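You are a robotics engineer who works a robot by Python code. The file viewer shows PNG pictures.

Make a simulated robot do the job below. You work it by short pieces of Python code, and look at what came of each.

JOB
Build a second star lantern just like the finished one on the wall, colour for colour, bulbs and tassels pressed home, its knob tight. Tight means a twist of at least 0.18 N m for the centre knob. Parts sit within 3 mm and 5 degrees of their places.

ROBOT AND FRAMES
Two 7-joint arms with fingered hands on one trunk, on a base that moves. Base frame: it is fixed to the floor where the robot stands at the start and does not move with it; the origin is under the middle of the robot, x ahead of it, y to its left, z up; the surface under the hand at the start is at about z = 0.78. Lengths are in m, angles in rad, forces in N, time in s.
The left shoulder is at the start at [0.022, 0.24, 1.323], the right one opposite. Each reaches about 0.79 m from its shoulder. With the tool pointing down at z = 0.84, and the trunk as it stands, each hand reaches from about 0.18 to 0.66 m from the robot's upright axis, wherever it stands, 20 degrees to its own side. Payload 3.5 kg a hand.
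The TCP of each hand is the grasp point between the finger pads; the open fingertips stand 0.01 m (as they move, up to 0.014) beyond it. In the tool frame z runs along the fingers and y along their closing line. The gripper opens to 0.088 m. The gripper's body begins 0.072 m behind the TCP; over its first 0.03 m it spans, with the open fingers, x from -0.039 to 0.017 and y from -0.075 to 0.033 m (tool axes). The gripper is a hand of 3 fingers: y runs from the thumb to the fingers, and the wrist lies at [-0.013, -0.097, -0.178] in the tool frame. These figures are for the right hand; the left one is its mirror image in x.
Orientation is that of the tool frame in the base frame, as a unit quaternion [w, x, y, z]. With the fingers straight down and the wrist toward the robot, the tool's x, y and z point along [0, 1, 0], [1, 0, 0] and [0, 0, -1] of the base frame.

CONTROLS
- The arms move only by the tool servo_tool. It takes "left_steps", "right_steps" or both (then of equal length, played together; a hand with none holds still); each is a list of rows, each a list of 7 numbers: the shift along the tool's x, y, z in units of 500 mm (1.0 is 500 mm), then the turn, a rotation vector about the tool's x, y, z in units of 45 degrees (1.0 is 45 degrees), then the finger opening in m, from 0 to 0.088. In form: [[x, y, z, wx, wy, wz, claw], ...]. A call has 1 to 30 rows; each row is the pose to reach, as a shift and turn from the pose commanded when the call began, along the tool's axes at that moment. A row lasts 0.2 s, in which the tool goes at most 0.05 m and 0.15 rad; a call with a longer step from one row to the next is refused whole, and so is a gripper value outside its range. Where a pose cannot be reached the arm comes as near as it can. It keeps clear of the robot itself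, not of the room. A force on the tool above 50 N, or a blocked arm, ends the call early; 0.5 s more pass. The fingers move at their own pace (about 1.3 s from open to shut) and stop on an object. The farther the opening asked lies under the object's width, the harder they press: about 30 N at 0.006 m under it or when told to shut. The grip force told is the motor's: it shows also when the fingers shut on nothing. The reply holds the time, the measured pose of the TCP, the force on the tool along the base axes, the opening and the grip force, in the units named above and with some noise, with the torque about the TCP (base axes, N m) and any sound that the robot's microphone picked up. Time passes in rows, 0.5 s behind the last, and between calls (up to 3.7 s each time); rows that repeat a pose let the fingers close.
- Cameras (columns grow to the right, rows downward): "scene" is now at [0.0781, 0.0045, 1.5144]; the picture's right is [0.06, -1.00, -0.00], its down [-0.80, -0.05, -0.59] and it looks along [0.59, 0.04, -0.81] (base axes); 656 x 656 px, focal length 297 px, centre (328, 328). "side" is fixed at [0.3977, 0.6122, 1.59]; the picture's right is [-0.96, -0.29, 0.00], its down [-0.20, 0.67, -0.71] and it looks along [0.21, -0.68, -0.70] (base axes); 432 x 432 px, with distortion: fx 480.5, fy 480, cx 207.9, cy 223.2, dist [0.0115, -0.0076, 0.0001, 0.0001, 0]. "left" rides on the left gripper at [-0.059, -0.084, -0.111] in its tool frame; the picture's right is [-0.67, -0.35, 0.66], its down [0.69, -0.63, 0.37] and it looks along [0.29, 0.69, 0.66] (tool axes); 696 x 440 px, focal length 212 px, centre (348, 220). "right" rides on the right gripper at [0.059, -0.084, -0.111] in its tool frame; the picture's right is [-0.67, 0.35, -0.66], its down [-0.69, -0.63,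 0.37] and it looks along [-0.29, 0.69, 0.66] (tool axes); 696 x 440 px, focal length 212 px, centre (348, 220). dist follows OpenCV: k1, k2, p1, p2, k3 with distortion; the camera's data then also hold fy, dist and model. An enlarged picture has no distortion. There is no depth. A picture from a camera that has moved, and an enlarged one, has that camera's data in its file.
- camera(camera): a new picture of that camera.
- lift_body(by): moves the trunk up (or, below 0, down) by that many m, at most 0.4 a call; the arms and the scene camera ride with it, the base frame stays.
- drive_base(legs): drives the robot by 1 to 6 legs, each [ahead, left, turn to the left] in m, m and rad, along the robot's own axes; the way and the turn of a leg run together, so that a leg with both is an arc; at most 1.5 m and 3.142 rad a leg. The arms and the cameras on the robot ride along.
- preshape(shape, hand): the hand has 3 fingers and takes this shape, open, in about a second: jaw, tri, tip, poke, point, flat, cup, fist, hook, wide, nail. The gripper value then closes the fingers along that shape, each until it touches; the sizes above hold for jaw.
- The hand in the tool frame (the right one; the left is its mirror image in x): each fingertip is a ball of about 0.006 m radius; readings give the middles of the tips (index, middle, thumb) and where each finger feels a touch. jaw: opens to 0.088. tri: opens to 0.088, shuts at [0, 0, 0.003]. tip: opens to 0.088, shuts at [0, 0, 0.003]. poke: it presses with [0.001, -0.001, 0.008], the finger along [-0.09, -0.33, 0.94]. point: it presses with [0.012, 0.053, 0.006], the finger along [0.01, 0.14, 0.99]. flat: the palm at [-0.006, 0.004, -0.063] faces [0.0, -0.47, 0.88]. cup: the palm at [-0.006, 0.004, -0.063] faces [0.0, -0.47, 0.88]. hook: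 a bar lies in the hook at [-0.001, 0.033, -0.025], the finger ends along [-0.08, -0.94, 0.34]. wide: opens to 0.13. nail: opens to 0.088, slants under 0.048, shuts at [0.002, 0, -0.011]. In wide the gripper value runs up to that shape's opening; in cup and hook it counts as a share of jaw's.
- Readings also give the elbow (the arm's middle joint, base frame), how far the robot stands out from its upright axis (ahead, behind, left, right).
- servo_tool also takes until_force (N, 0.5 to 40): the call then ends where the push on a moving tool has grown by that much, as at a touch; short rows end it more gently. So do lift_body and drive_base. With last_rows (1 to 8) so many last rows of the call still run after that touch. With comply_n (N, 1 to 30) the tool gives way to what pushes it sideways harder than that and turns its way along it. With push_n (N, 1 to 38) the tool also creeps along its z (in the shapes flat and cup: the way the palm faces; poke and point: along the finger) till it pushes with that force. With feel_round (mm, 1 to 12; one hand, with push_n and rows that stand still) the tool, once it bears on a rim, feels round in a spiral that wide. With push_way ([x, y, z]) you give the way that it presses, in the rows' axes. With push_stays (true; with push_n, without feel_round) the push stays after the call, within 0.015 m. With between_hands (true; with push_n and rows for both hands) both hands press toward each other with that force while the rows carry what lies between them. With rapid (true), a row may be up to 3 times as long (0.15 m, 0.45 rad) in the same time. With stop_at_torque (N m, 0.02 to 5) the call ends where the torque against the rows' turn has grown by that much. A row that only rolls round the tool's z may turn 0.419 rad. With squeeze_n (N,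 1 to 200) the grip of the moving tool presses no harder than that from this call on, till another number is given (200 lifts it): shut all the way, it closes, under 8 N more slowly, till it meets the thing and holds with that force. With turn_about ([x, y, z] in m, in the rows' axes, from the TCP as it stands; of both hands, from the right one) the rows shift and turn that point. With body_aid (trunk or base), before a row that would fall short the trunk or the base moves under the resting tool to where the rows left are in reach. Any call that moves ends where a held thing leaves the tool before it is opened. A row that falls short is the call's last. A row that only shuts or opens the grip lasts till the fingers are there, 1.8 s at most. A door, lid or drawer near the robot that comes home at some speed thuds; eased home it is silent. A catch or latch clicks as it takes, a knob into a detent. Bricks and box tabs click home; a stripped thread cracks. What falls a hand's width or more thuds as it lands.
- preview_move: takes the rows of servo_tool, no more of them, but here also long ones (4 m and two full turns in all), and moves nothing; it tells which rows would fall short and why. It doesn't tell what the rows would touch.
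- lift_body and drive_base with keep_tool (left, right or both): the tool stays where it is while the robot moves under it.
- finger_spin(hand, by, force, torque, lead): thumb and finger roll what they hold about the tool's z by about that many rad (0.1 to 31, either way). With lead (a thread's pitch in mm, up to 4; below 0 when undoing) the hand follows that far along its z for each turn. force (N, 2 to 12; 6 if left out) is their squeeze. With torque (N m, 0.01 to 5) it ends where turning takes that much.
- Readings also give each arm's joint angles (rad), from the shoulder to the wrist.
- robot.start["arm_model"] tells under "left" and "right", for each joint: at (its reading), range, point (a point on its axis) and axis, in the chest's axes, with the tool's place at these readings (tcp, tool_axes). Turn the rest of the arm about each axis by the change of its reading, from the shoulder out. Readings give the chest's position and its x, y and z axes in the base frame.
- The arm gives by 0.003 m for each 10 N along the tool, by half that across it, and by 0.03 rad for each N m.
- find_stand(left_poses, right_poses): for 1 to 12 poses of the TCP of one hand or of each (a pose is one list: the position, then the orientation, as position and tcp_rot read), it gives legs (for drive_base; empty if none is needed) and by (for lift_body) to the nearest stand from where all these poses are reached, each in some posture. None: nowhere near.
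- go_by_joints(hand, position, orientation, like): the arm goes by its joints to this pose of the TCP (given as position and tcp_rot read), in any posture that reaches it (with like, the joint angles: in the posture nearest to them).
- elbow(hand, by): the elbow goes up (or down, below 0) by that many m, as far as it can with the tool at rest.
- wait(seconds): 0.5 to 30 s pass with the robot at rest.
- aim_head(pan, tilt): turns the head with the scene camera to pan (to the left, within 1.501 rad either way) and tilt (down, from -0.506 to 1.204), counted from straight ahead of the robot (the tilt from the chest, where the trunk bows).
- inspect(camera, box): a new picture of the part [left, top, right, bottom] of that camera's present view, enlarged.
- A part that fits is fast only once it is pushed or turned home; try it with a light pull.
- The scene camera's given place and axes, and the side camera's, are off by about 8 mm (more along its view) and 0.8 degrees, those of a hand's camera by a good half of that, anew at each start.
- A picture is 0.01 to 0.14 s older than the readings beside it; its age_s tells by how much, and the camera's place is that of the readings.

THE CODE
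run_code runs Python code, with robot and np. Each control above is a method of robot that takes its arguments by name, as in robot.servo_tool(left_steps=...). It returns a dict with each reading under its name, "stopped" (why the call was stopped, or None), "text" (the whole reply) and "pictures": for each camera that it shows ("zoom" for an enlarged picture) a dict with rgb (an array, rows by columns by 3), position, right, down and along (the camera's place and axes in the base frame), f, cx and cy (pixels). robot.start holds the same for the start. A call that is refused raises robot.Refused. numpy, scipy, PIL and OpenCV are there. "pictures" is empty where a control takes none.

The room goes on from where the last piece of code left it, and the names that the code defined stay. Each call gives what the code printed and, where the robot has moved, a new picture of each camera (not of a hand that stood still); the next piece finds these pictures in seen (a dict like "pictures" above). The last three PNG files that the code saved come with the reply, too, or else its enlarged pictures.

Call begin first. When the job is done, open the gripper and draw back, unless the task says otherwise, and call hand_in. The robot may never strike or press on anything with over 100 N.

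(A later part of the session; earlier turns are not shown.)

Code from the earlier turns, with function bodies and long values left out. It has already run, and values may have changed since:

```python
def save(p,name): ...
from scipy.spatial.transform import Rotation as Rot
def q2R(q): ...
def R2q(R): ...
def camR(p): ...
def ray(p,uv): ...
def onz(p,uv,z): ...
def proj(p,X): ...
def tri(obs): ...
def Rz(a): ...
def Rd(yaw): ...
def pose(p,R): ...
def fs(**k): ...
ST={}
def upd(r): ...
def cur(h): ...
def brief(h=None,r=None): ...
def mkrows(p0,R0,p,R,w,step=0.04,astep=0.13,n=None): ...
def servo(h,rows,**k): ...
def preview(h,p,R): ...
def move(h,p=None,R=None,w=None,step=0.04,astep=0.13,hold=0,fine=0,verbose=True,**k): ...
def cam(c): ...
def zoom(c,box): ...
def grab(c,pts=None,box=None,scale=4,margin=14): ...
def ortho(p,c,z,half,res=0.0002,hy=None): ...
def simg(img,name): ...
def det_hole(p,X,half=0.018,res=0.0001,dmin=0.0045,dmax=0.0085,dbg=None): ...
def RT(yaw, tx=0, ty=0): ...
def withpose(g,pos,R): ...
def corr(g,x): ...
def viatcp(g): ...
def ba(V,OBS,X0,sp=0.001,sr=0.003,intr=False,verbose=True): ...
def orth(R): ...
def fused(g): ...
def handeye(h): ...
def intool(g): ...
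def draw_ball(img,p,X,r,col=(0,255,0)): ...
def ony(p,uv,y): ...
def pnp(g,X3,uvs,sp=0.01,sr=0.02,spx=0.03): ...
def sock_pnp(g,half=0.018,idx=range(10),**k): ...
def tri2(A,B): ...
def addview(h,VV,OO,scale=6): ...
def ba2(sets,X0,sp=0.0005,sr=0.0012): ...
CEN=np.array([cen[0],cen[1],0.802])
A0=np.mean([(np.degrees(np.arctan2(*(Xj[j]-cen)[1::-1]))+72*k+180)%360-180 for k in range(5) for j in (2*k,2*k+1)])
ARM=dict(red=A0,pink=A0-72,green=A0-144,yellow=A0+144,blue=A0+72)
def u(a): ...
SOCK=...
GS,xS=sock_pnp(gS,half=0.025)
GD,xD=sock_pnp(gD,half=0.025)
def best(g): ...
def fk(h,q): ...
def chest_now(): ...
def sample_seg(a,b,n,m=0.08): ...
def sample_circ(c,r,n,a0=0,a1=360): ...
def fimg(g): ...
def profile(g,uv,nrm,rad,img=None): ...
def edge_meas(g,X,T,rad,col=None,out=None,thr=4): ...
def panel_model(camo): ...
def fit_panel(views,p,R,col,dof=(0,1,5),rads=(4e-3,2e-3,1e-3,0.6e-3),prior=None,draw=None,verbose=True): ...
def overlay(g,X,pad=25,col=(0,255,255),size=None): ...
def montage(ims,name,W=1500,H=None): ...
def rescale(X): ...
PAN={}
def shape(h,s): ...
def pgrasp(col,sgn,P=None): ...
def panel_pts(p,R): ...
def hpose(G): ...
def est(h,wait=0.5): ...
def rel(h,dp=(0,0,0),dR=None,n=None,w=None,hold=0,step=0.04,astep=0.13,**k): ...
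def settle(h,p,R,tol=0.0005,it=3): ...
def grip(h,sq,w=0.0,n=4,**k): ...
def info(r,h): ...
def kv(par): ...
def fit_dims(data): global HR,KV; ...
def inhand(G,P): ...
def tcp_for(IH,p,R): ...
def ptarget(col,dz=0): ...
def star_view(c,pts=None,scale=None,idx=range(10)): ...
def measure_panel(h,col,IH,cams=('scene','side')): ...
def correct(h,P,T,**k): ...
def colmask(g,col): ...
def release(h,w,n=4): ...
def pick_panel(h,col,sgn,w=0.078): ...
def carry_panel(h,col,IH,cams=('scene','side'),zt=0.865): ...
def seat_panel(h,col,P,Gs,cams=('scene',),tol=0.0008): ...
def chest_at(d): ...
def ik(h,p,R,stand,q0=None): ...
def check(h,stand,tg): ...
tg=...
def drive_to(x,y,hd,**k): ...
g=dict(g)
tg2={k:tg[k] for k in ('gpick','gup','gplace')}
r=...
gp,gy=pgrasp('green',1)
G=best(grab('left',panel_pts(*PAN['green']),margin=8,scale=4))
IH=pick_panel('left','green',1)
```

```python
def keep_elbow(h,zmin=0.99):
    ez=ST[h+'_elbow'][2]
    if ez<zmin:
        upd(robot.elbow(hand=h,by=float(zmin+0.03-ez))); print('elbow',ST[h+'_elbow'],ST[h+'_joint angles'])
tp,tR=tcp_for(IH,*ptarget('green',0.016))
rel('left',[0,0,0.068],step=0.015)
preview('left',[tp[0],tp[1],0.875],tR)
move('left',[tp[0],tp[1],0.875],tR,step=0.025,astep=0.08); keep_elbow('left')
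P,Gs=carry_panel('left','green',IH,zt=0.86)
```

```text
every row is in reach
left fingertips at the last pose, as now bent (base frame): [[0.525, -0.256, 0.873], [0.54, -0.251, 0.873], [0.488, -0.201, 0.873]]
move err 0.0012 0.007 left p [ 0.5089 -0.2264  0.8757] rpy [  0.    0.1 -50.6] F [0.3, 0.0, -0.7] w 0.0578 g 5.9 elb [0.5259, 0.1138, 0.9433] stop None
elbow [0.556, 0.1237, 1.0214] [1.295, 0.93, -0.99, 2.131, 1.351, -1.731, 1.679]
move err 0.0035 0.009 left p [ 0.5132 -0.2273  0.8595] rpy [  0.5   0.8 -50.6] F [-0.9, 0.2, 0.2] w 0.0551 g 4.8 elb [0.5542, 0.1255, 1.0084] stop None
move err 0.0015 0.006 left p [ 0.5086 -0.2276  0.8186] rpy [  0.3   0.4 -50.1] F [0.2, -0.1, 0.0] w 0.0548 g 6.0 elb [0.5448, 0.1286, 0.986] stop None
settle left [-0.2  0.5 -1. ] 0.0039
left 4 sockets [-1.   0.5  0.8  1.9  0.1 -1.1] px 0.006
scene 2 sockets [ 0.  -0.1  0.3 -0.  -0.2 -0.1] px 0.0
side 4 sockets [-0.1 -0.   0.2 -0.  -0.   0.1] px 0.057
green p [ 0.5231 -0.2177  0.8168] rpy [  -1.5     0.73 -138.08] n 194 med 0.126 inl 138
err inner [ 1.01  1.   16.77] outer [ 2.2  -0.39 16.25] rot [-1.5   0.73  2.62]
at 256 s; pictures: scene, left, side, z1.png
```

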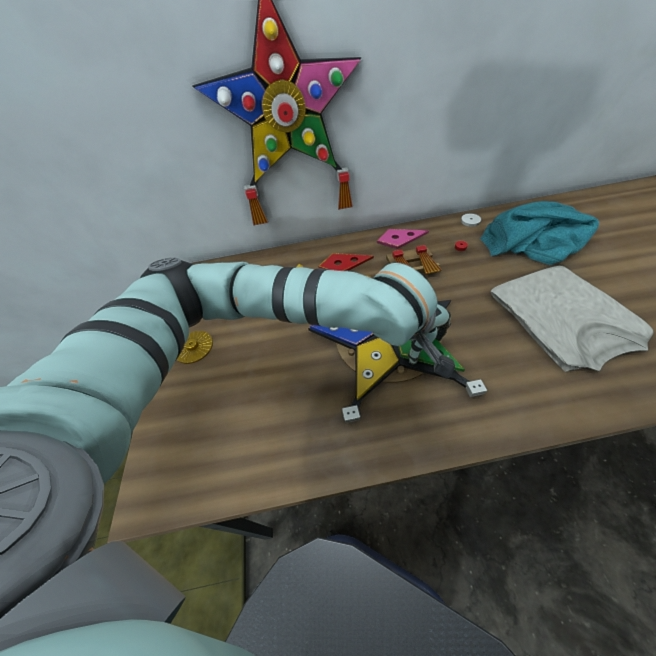

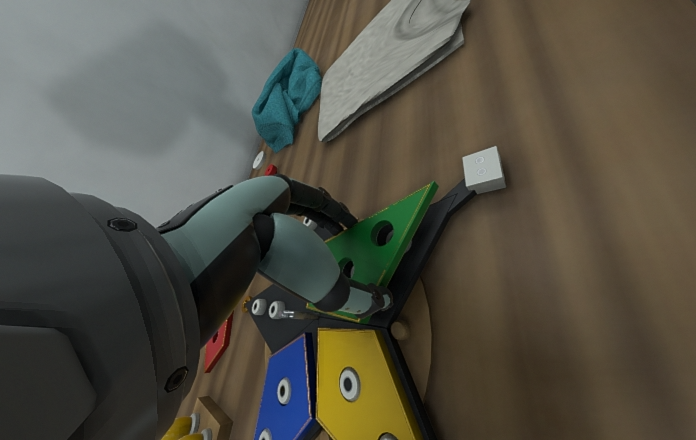

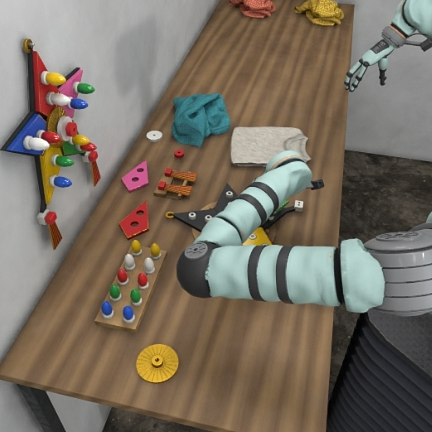

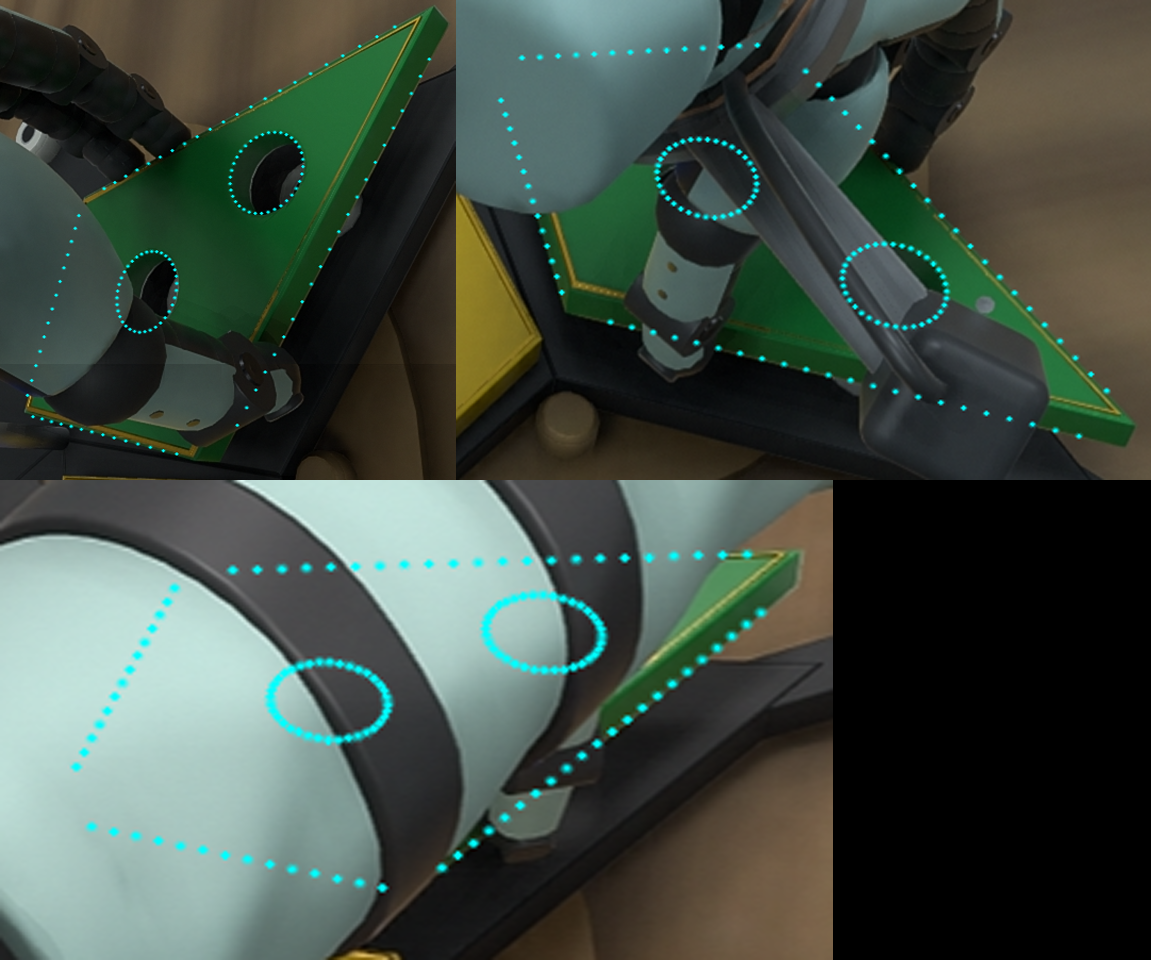

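```python
P,Gs=seat_panel('left','green',P,Gs)
```

```text
left 4 sockets [ 0.2  0.7  0.2  0.6  0.3 -0.7] px 0.002
scene 2 sockets [ 0.1 -0.1  0.3 -0.1 -0.2 -0.2] px 0.001
green p [ 0.5226 -0.2186  0.8119] rpy [   1.15   -0.83 -141.74] n 180 med 0.095 inl 131
err inner [ 0.51  0.08 11.88] outer [ 0.06  0.64 12.45] rot [ 1.15 -0.83 -1.03]
left p [ 0.5083 -0.2266  0.8019] rpy [ -0.6  -1.4 -52.8] F [0.1, -0.7, 0.5] w 0.0555 g 5.7 elb [0.5421, 0.1412, 0.9737] stop stopped in row 15 (left hand): the force on the tool changed by as much as was asked; the commanded pose now lies on the row's line, as far along as the tool got
['left_touch: [[-0.0061, 0.0281, 0.003], [0.0093, 0.033, 0.0032], [0.0009, -0.0287, 0.0047]]']
left 4 sockets [-0.8 -0.1  0.9 -0.4 -2.2 -2.4] px 0.026
scene 4 sockets [ 1.8 -0.4 -0.9 -0.4 -3.5 -1.3] px 0.007
green p [ 0.5225 -0.2179  0.8001] rpy [   0.38    0.19 -141.13] n 165 med 0.115 inl 127
err inner [0.45 0.79 0.06] outer [ 0.26  1.02 -0.07] rot [ 0.38  0.19 -0.43]
at 261 s; pictures: scene, left, side, z1.png
```

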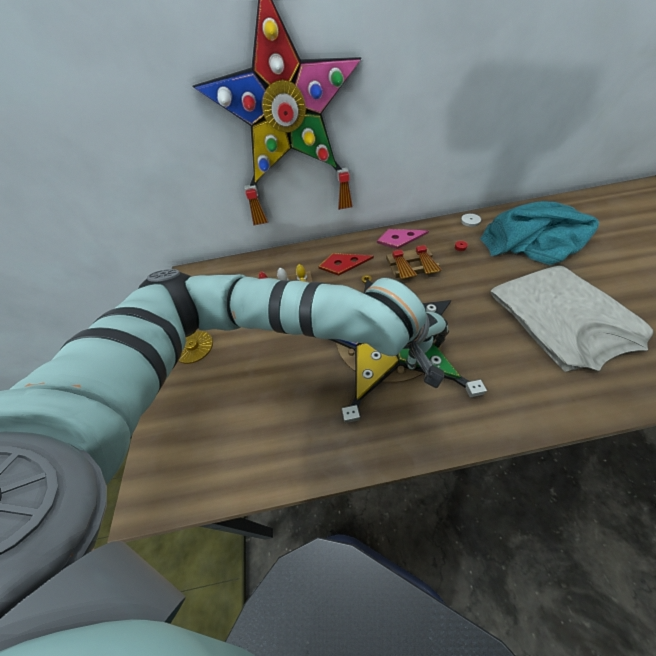

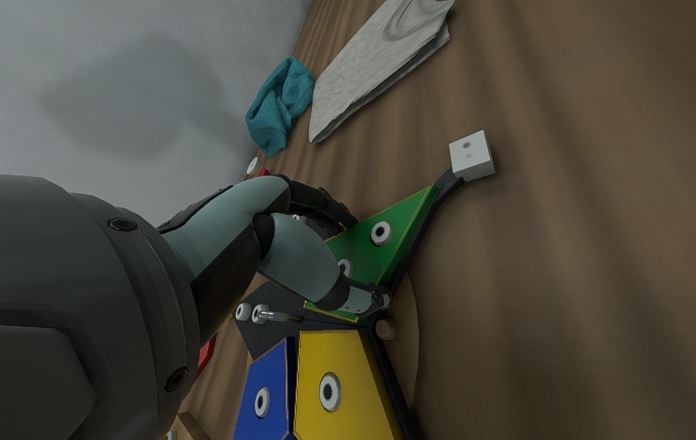

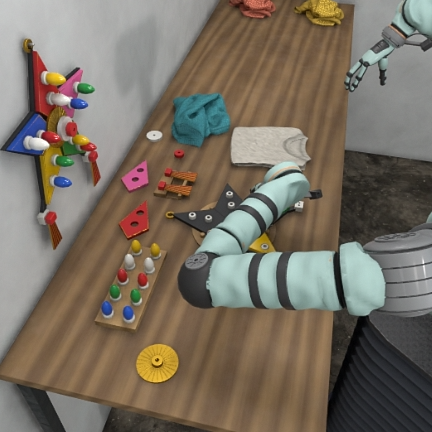

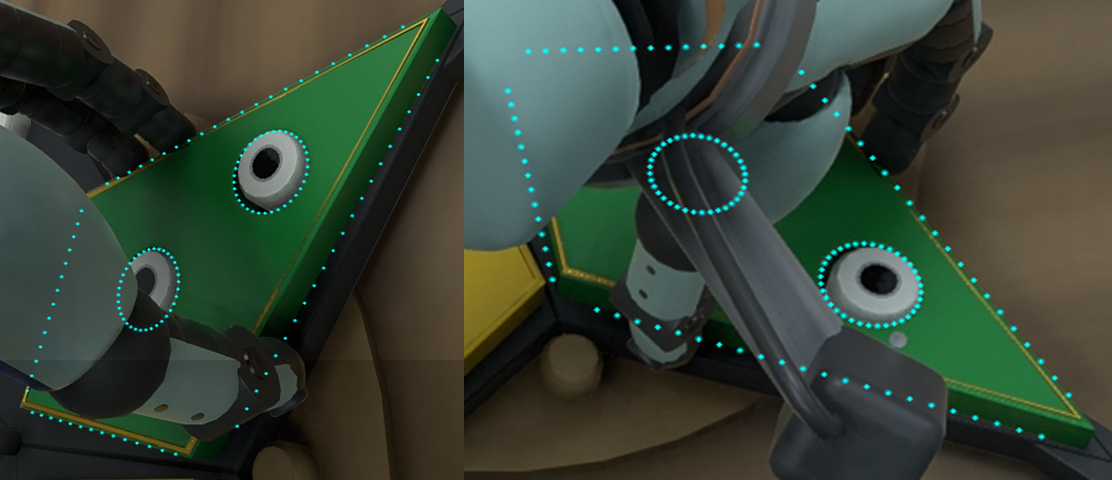

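```python
release('left',0.068); rel('left',[0,0,0.015],n=3); rel('left',[0,0,0.08],step=0.025)
move('left',[0.58,0.15,0.95],Rd(-50)); upd(robot.wait(seconds=0.5))
def star_pose(cams=('scene','side'),idx=range(10),ref=None):
    """rigid 2D shift of the sockets from SOCK, by the fixed-mount cameras"""
    for c in cams:
        g=grab(c,SOCK,margin=10,scale=5); G=corr(g,xS if c=='scene' else xD); A=[];B=[]
        for j in idx:
            d=det_hole(G,SOCK[j],half=0.014)
            if d is not None: A.append(SOCK[j]-CEN);B.append(d[1]-CEN)
        A=np.array(A)[:,:2];B=np.array(B)[:,:2]
        if len(A)<2: print(c,'few'); continue
        a=A-A.mean(0);b=B-B.mean(0); th=np.arctan2((a[:,0]*b[:,1]-a[:,1]*b[:,0]).sum(),(a*b).sum()); t=B.mean(0)-Rz(np.degrees(th))[:2,:2]@A.mean(0)
        print(c,len(A),'shift mm',(t*1000).round(2),'turn deg',round(np.degrees(th),3),'scale',round(np.linalg.norm(b)/np.linalg.norm(a),4))
star_pose()
def pp_(col,sgn):
    gp,gy=pgrasp(col,sgn); tp,ty=pgrasp(col,sgn,ptarget(col)); return {col+'pick':([gp[0],gp[1],0.79],Rd(gy)),col+'place':([tp[0],tp[1],0.80],Rd(ty))}
tgR={**pp_('red',1),**pp_('pink',1),'washer':([0.888,-0.474,0.79],Rd(0)),'washerup':([0.888,-0.474,0.86],Rd(0)),'knob':([0.788,-0.408,0.79],Rd(0)),'cen':([*CEN[:2],0.83],Rd(30)),'tas1':([0.78,-0.254,0.80],Rd(93.3)),'tas2':([0.784,-0.309,0.80],Rd(93.3))}
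for st in [(0.055,-0.17,35,-0.165)]:
    check('right',st,tgR); check('left',st,{'ros':([0.614,0.206,0.795],Rd(10)),'cen':([*CEN[:2],0.82],Rd(-25))})
```

```text
open 0.0691 [0.4, 0.3, -0.4]
move err 0.0034 0.005 left p [0.5773 0.1506 0.952 ] rpy [ -0.2  -0.2 -50.1] F [-0.4, -0.1, 0.3] w 0.0691 g 0.1 elb [0.302, 0.3845, 1.2401] stop None
scene 10 shift mm [-0.29  0.12] turn deg -0.165 scale 0.9999
side 7 shift mm [-0.22  0.13] turn deg -0.168 scale 1.0006
stand (0.055, -0.17, 35, -0.165)
   redpick err 0.0000 [ 0.87  0.99 -0.55  1.46  1.04 -1.54  1.51] elb [ 0.54 -0.38  0.96]
   redplace err 0.0000 [ 0.44  1.32 -0.32  1.79  2.05 -1.17 -0.41] elb [ 0.49 -0.5   1.  ]
   pinkpick err 0.0000 [ 0.74  1.26 -0.52  1.25  1.22 -1.12  1.06] elb [ 0.52 -0.45  1.  ]
   pinkplace err 0.0001 [-0.11  1.24  0.07  2.37  1.05 -1.46  1.43] elb [ 0.41 -0.56  0.98]
   washer err 0.0000 [ 0.65  1.41 -0.6   0.8   1.73 -0.81  0.36] elb [ 0.51 -0.49  1.03]
   washerup err 0.0000 [ 0.57  1.45 -0.27  0.9   1.63 -1.07  0.46] elb [ 0.5  -0.5   1.05]
   knob err 0.0000 [ 0.01  1.51 -0.07  1.56  1.25 -0.93  1.12] elb [ 0.45 -0.55  1.05]
   cen err 0.0000 [ 0.19  0.97 -0.01  2.45  1.23 -1.89  1.42] elb [ 0.43 -0.5   0.9 ]
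   tas1 err 0.0000 [ 0.73  1.17 -0.29  1.01  2.28 -1.63 -0.79] elb [ 0.53 -0.44  0.99]
   tas2 err 0.0000 [ 0.68  1.21 -0.22  0.92  2.35 -1.72 -0.88] elb [ 0.52 -0.46  0.99]
stand (0.055, -0.17, 35, -0.165)
   ros err 0.0000 [ 1.37  0.34 -0.92  1.03  1.11 -1.2   0.81] elb [0.23 0.24 0.98]
   cen err 0.0000 [ 1.58 -0.2  -1.18  1.07  1.18 -1.22  0.9 ] elb [0.29 0.08 1.  ]
at 268 s; pictures: scene, left, side, 611_zoom.png, 613_zoom.png, 614_zoom.png
```

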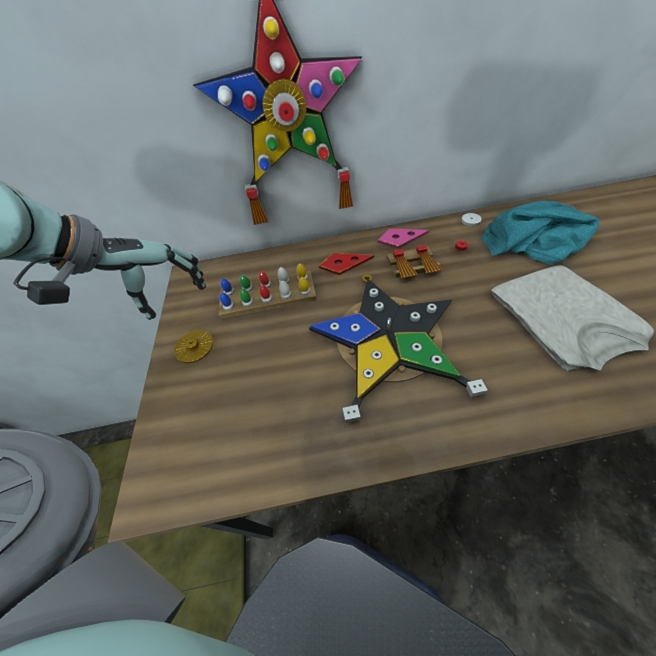

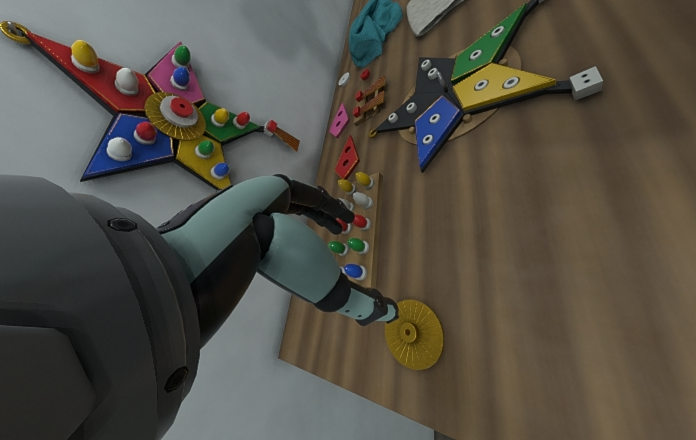

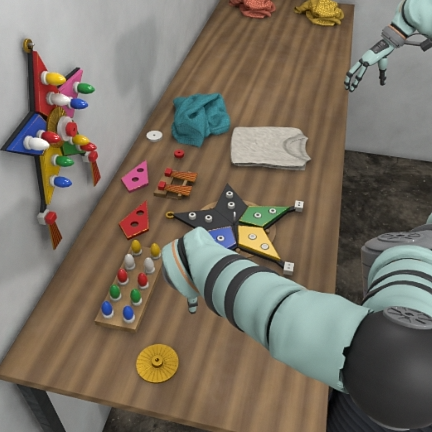

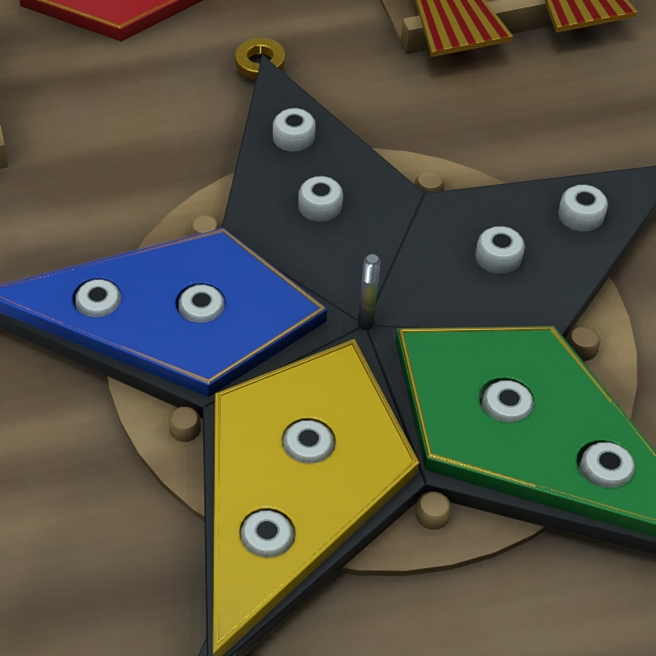

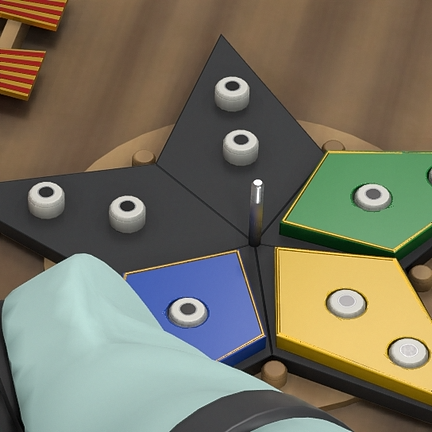

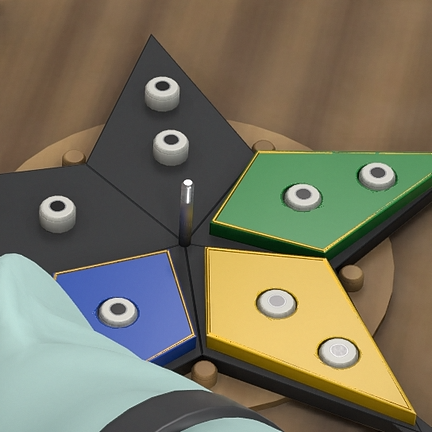

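```python
def set_star(dx,dy,dth):
    global CEN,A0,ARM,SOCK
    CEN=CEN+[dx,dy,0]; A0=A0+dth; ARM=dict(red=A0,pink=A0-72,green=A0-144,yellow=A0+144,blue=A0+72)
    SOCK=np.array([CEN+r*u(ARM[c]) for c,rs in [('red',(.102,.062)),('pink',(.062,.102)),('green',(.062,.102)),('yellow',(.062,.102)),('blue',(.062,.102))] for r in rs])
set_star(-0.00025,0.00012,-0.166)
def b2w(x,y,z,yaw):
    bx,by,bh=ST['robot x, y, heading']; p=Rz(np.degrees(bh))@[x,y,z]+[bx,by,0]; return p,Rd(yaw+np.degrees(bh))
move('right',*b2w(0.50,-0.33,0.95,20)); move('left',*b2w(0.48,0.33,0.95,-20))
r=drive_to(0.02,-0.15,np.degrees(ST['robot x, y, heading'][2]))
if not r['stopped']: r=drive_to(*ST['robot x, y, heading'][:2],33)
if not r['stopped']: r=drive_to(0.05,-0.15,33)
upd(robot.aim_head(pan=-0.7,tilt=0.65)); brief()
```

```text
move err 0.0013 0.009 right p [ 0.2637 -0.5643  0.9501] rpy [  0.1  -0.5 -15.4] F [0.3, -0.3, 0.6] w 0.0867 g 0.0 elb [-0.1284, -0.5329, 1.1297] stop None
move err 0.0021 0.006 left p [ 0.6287 -0.0131  0.9497] rpy [  0.3  -0.2 -55.2] F [0.4, -0.7, -0.2] w 0.0691 g 0.1 elb [0.4668, 0.338, 1.1582] stop None
None [0.0222, -0.1451, -0.612] []
None [0.023, -0.1473, 0.598] []
None [0.0531, -0.1479, 0.573] []
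left p [0.2707 0.3951 0.9497] rpy [ 0.2 -0.1 13.4] F [-0.8, 1.0, 0.5] w 0.0691 g 0.0 elb [-0.1159, 0.3722, 1.1563] stop None
right p [ 0.6494 -0.1466  0.9495] rpy [ 0.1 -0.3 53.3] F [0.2, -0.4, 0.1] w 0.0867 g 0.0 elb [0.476, -0.4965, 1.1275] stop None
at 281 s; pictures: scene, right, left, side
```

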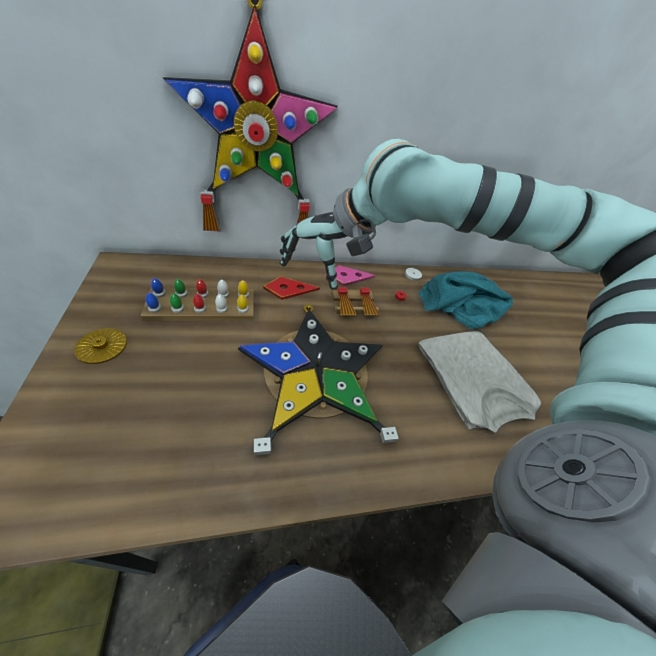

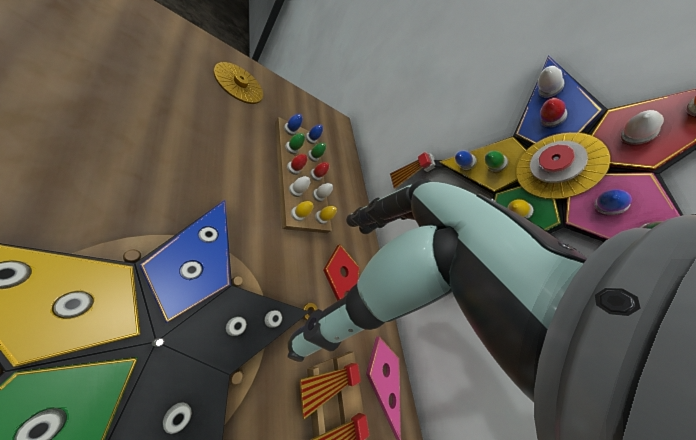

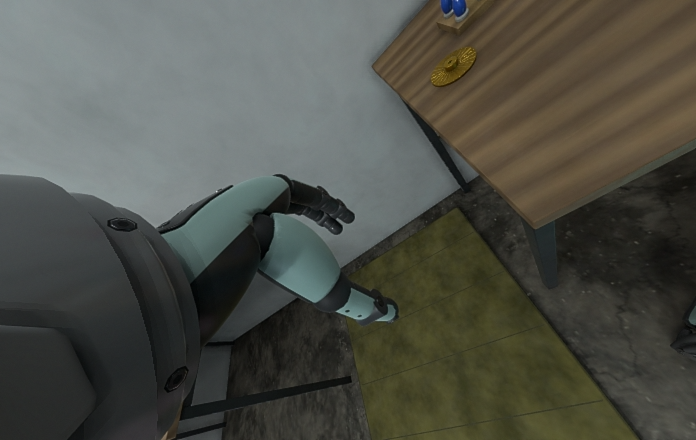

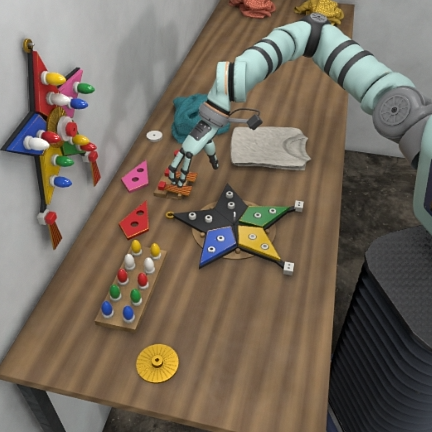

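```python
shape('right','tri')
gp,gy=pgrasp('red',1); print(gp,gy)
move('right',[0.74,-0.13,0.87],Rd(gy),w=0.078)
move('right',[gp[0],gp[1],0.84],Rd(gy)); upd(robot.wait(seconds=0.5))
G=best(grab('right',panel_pts(*PAN['red']),margin=8,scale=4)); fit_panel([G],*PAN['red'],'red')
IH=pick_panel('right','red',1)
```

```text
[ 0.7982 -0.1281  0.7883] 3.379561167288074
move err 0.0011 0.003 right p [ 0.7398 -0.1291  0.8694] rpy [-0.  -0.2  3.5] F [0.5, -0.9, 0.1] w 0.0798 g 0.1 elb [0.5309, -0.417, 1.0482] stop None
move err 0.0027 0.007 right p [ 0.7999 -0.1301  0.8406] rpy [0.  0.3 3.6] F [-0.2, 0.5, -0.3] w 0.0798 g 0.2 elb [0.5436, -0.3882, 1.0271] stop None
red p [ 0.7981 -0.116   0.7883] rpy [  0.     0.   -86.63] n 118 med 0.061 inl 113
move err 0.0016 0.009 right p [ 0.7979 -0.1292  0.8111] rpy [0.  0.2 2.9] F [0.2, -0.2, 0.1] w 0.0798 g 0.1 elb [0.5384, -0.3865, 1.0093] stop None
settle right [ 0.3 -0.5  0.5] 0.0093
touch [ 0.7987 -0.1274  0.7888] True
grip 0.0616 6.1 [[0.007, 0.0416, 0.0054], [-0.007, 0.0322, 0.003], [0.0, -0.0335, 0.0034]] [0.4, 0.2, 1.3] ['right_touch: [[0.008, 0.0387, 0.0054], [-0.0058, 0.0281, 0.0051], [0.0017, -0.0292, 0.0042]]', 'stops so far: 1']
right p [ 0.7973 -0.1262  0.8074] rpy [-0.3 -0.2  3.6] F [0.7, -0.1, -0.5] w 0.0602 g 5.8 elb [0.5401, -0.385, 1.0074] stop None
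['right_mean force: [-0.36, 0.06, -0.37]', 'right_touch: [[0.0094, 0.036, 0.0022], [-0.0051, 0.0288, 0.0029], [0.0026, -0.0282, 0.0034]]']
red p [ 0.7996 -0.1119  0.8055] rpy [ -0.35   0.56 -91.87] n 92 med 0.065 inl 86
red p [ 0.801  -0.1117  0.8055] rpy [ -0.35   0.56 -91.9 ] n 133 med 0.083 inl 111
[0.0152 0.0026 0.002 ] [ 179.4478   -0.7689 -174.5384]
at 297 s; pictures: scene, right, side, z1.png
```

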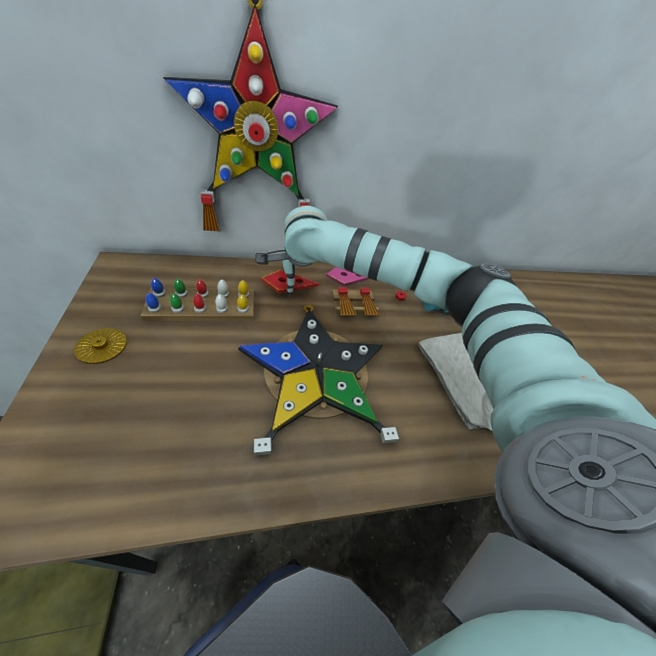

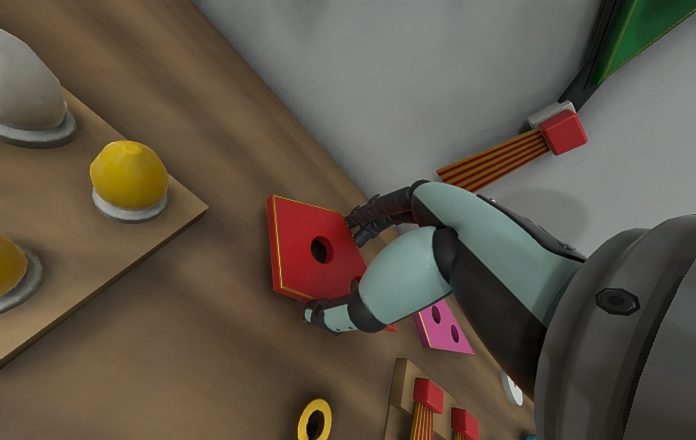

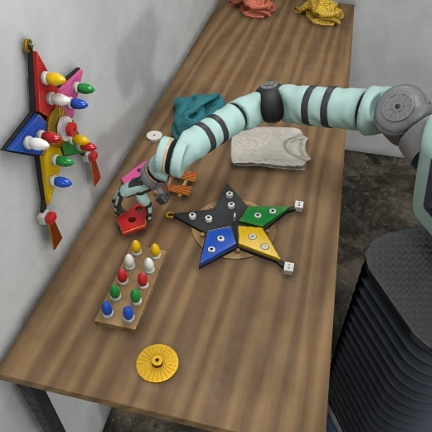

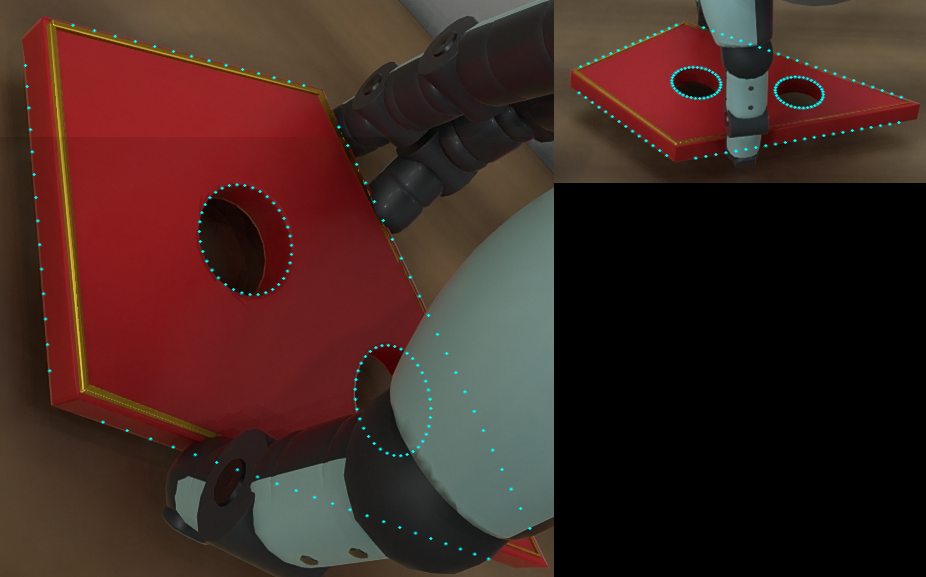

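```python
rel('right',[-0.01,0,0.05],step=0.015); rel('right',[-0.05,-0.01,0.008],step=0.02)
P,Gs=carry_panel('right','red',IH,zt=0.865)
```

```text
move err 0.0029 0.003 right p [ 0.6446 -0.1752  0.8641] rpy [-0.7 -0.6 98.6] F [0.7, -0.6, 0.1] w 0.0577 g 6.2 elb [0.4853, -0.4948, 1.0675] stop None
move err 0.0030 0.005 right p [ 0.6498 -0.1774  0.8186] rpy [-0.6 -0.6 98.5] F [-0.4, 0.5, -0.8] w 0.0578 g 6.1 elb [0.4839, -0.4909, 1.0406] stop None
settle right [ 1.1  0.4 -0.3] 0.0072
right 3 sockets [ 0.6 -0.1 -0.1  0.8  0.4 -0.2] px 0.006
scene 8 sockets [-0.4  0.1  0.1  0.1 -0.1  0.2] px 0.004
side 6 sockets [ 0.  -0.   0.1 -0.   0.   0. ] px 0.011
red p [ 0.6307 -0.1754  0.8166] rpy [1.58 0.87 3.55] n 311 med 0.116 inl 238
err inner [-1.05  0.48 16.61] outer [-1.08  0.78 16.  ] rot [1.58 0.87 0.43]
at 309 s; pictures: scene, right, side, z1.png
```

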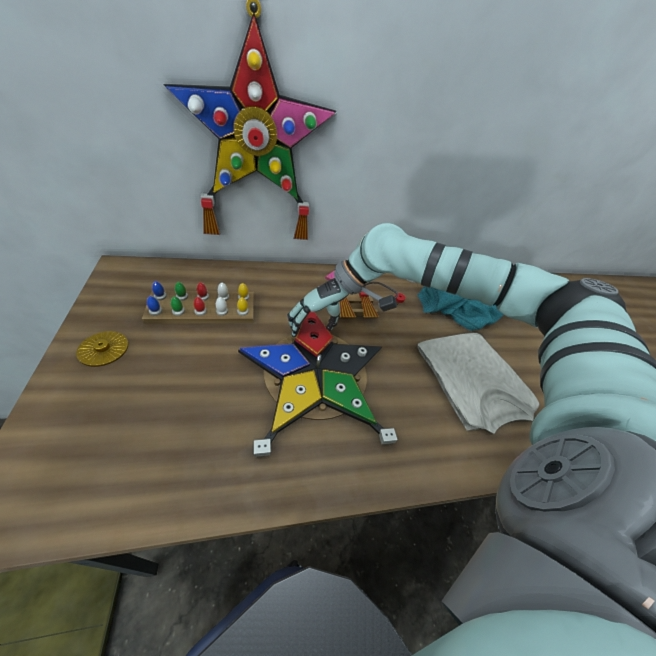

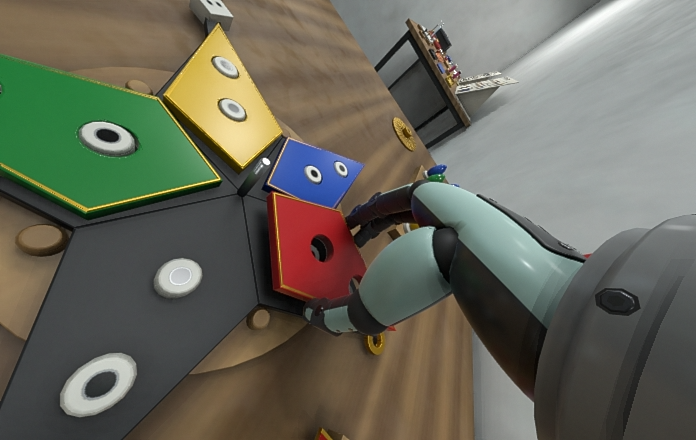

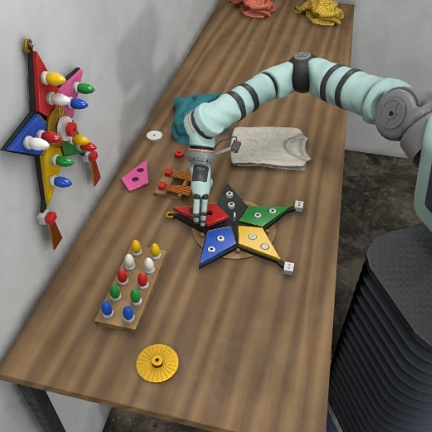

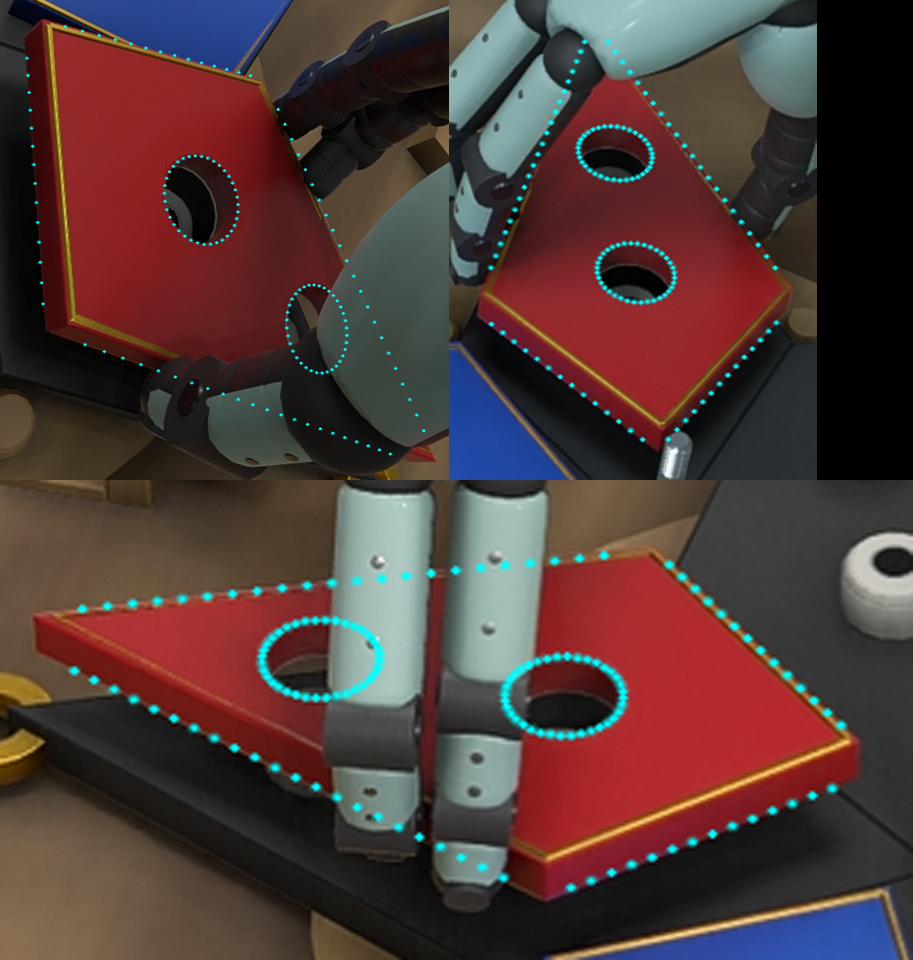

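```python
P,Gs=seat_panel('right','red',P,Gs,cams=('scene','side'),tol=0.0006)
```

```text
right 3 sockets [ 0.8 -0.   0.3  0.1 -1.3 -0.5] px 0.007
scene 8 sockets [-0.6  0.2  0.1  0.2 -0.   0.2] px 0.003
side 6 sockets [ 0.  -0.   0.1 -0.   0.   0. ] px 0.011
red p [ 0.6333 -0.1759  0.8122] rpy [-0.05 -0.93  3.58] n 316 med 0.122 inl 240
err inner [ 1.61  0.02 12.18] outer [ 1.59  0.34 12.83] rot [-0.05 -0.93  0.45]
right 3 sockets [ 0.  -0.2 -0.5  0.5 -0.8 -0.4] px 0.004
scene 8 sockets [-0.4  0.2  0.   0.1 -0.1  0.2] px 0.003
side 6 sockets [ 0.  -0.   0.1 -0.   0.   0. ] px 0.011
red p [ 0.632  -0.1761  0.8117] rpy [-0.99 -0.77  3.18] n 314 med 0.127 inl 239
err inner [ 0.22 -0.2  11.65] outer [ 0.22 -0.16 12.19] rot [-0.99 -0.77  0.05]
right p [ 0.6467 -0.1758  0.8029] rpy [-1.6  0.8 98. ] F [0.0, -0.5, 0.2] w 0.0587 g 5.8 elb [0.4834, -0.4867, 1.0354] stop stopped in row 15 (right hand): the force on the tool changed by as much as was asked; the commanded pose now lies on the row's line, as far along as the tool got
['right_touch: [[0.009, 0.0382, 0.0063], [-0.0056, 0.0281, 0.0037], [0.001, -0.0285, 0.0034]]']
right 4 sockets [ 0.9  0.1  1.1  2.7 -0.5  0.2] px 0.034
scene 10 sockets [-0.4 -0.2  0.4  0.1 -0.4 -0.3] px 0.007
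side 6 sockets [-0.1 -0.1  0.1  0.  -0.4 -0.1] px 0.015
red p [ 0.6307 -0.1756  0.8007] rpy [-0.9   0.15  2.78] n 285 med 0.196 inl 165
err inner [-1.02  0.33  0.66] outer [-1.    0.09  0.55] rot [-0.9   0.15 -0.35]
at 315 s; pictures: scene, right, side, z1.png
```

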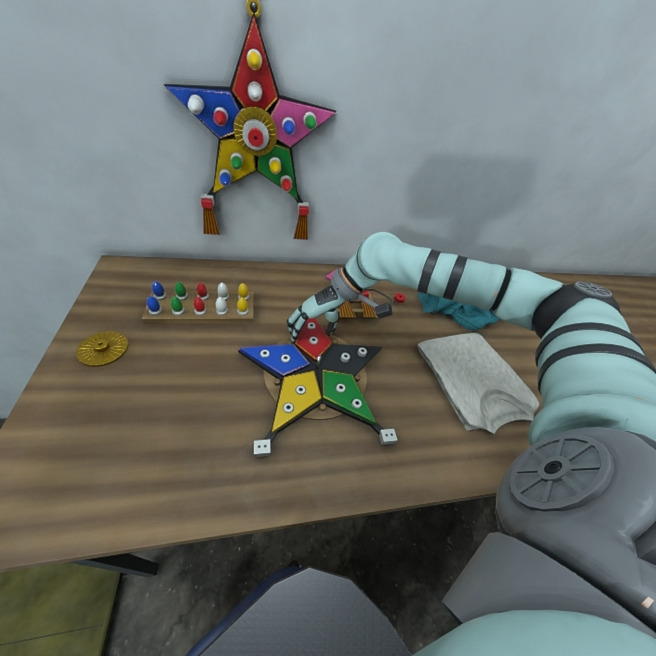

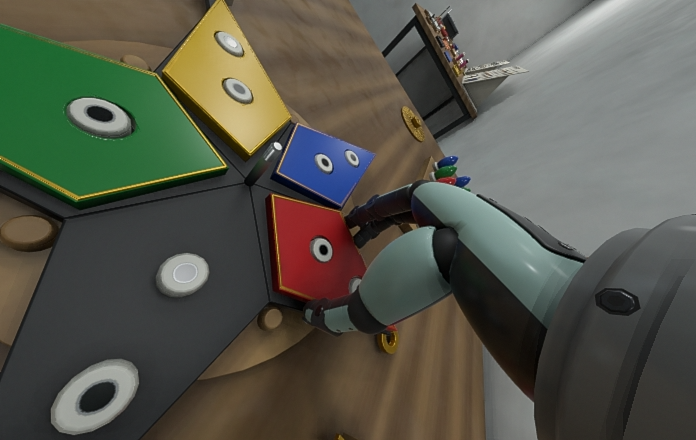

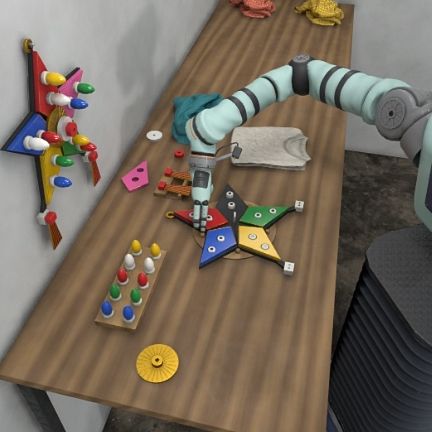

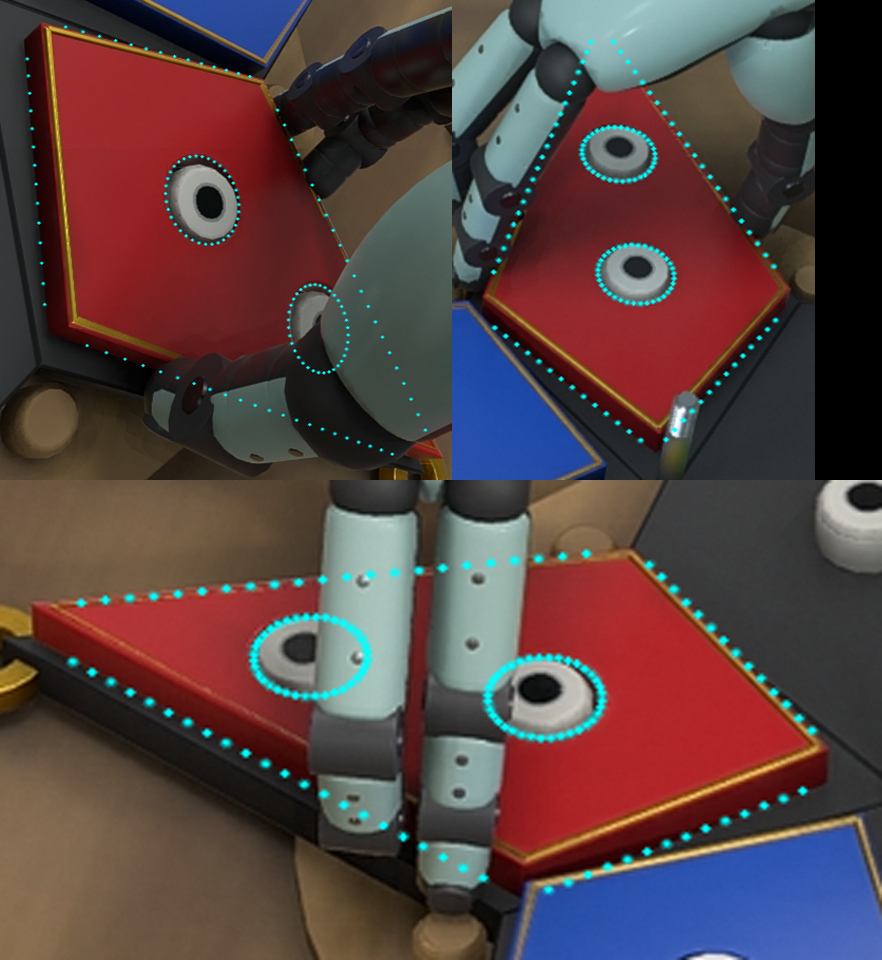

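```python
release('right',0.068); rel('right',[0,0,0.015],n=3); rel('right',[0,0,0.06],step=0.025)
gp,gy=pgrasp('pink',1); print(gp,gy)
move('right',[0.80,-0.285,0.87],Rd(gy),w=0.074)
move('right',[gp[0]-0.01,gp[1],0.835],Rd(gy),step=0.015,until_force=4); upd(robot.wait(seconds=0.5))
G=best(grab('right',panel_pts(*PAN['pink']),margin=8,scale=4)); fit_panel([G],*PAN['pink'],'pink')
print(ST['right_fingertips'])
gd=grab('side',box=[105,120,205,220],scale=5); save(gd,'z1.png')
```

```text
open 0.0713 [-0.3, 0.4, -0.2]
[ 0.8621 -0.283   0.7884] 3.635890841176078
move err 0.0034 0.004 right p [ 0.7997 -0.2867  0.8671] rpy [0.1 0.2 3.6] F [-0.8, -0.5, -0.3] w 0.0743 g 0.0 elb [0.487, -0.4913, 1.0902] stop None
move err 0.0023 0.005 right p [ 0.8542 -0.2824  0.8355] rpy [-0.  -0.2  3.9] F [0.3, -0.1, 0.1] w 0.0743 g 0.0 elb [0.5144, -0.4541, 1.05] stop None
pink p [ 0.8619 -0.2713  0.7884] rpy [  0.    0.  -86.4] n 125 med 0.072 inl 114
[[0.007, 0.0431, 0.0028], [-0.0067, 0.0428, 0.0031], [0.0001, -0.0436, 0.0028]]
at 326 s; pictures: scene, right, side, z1.png
```

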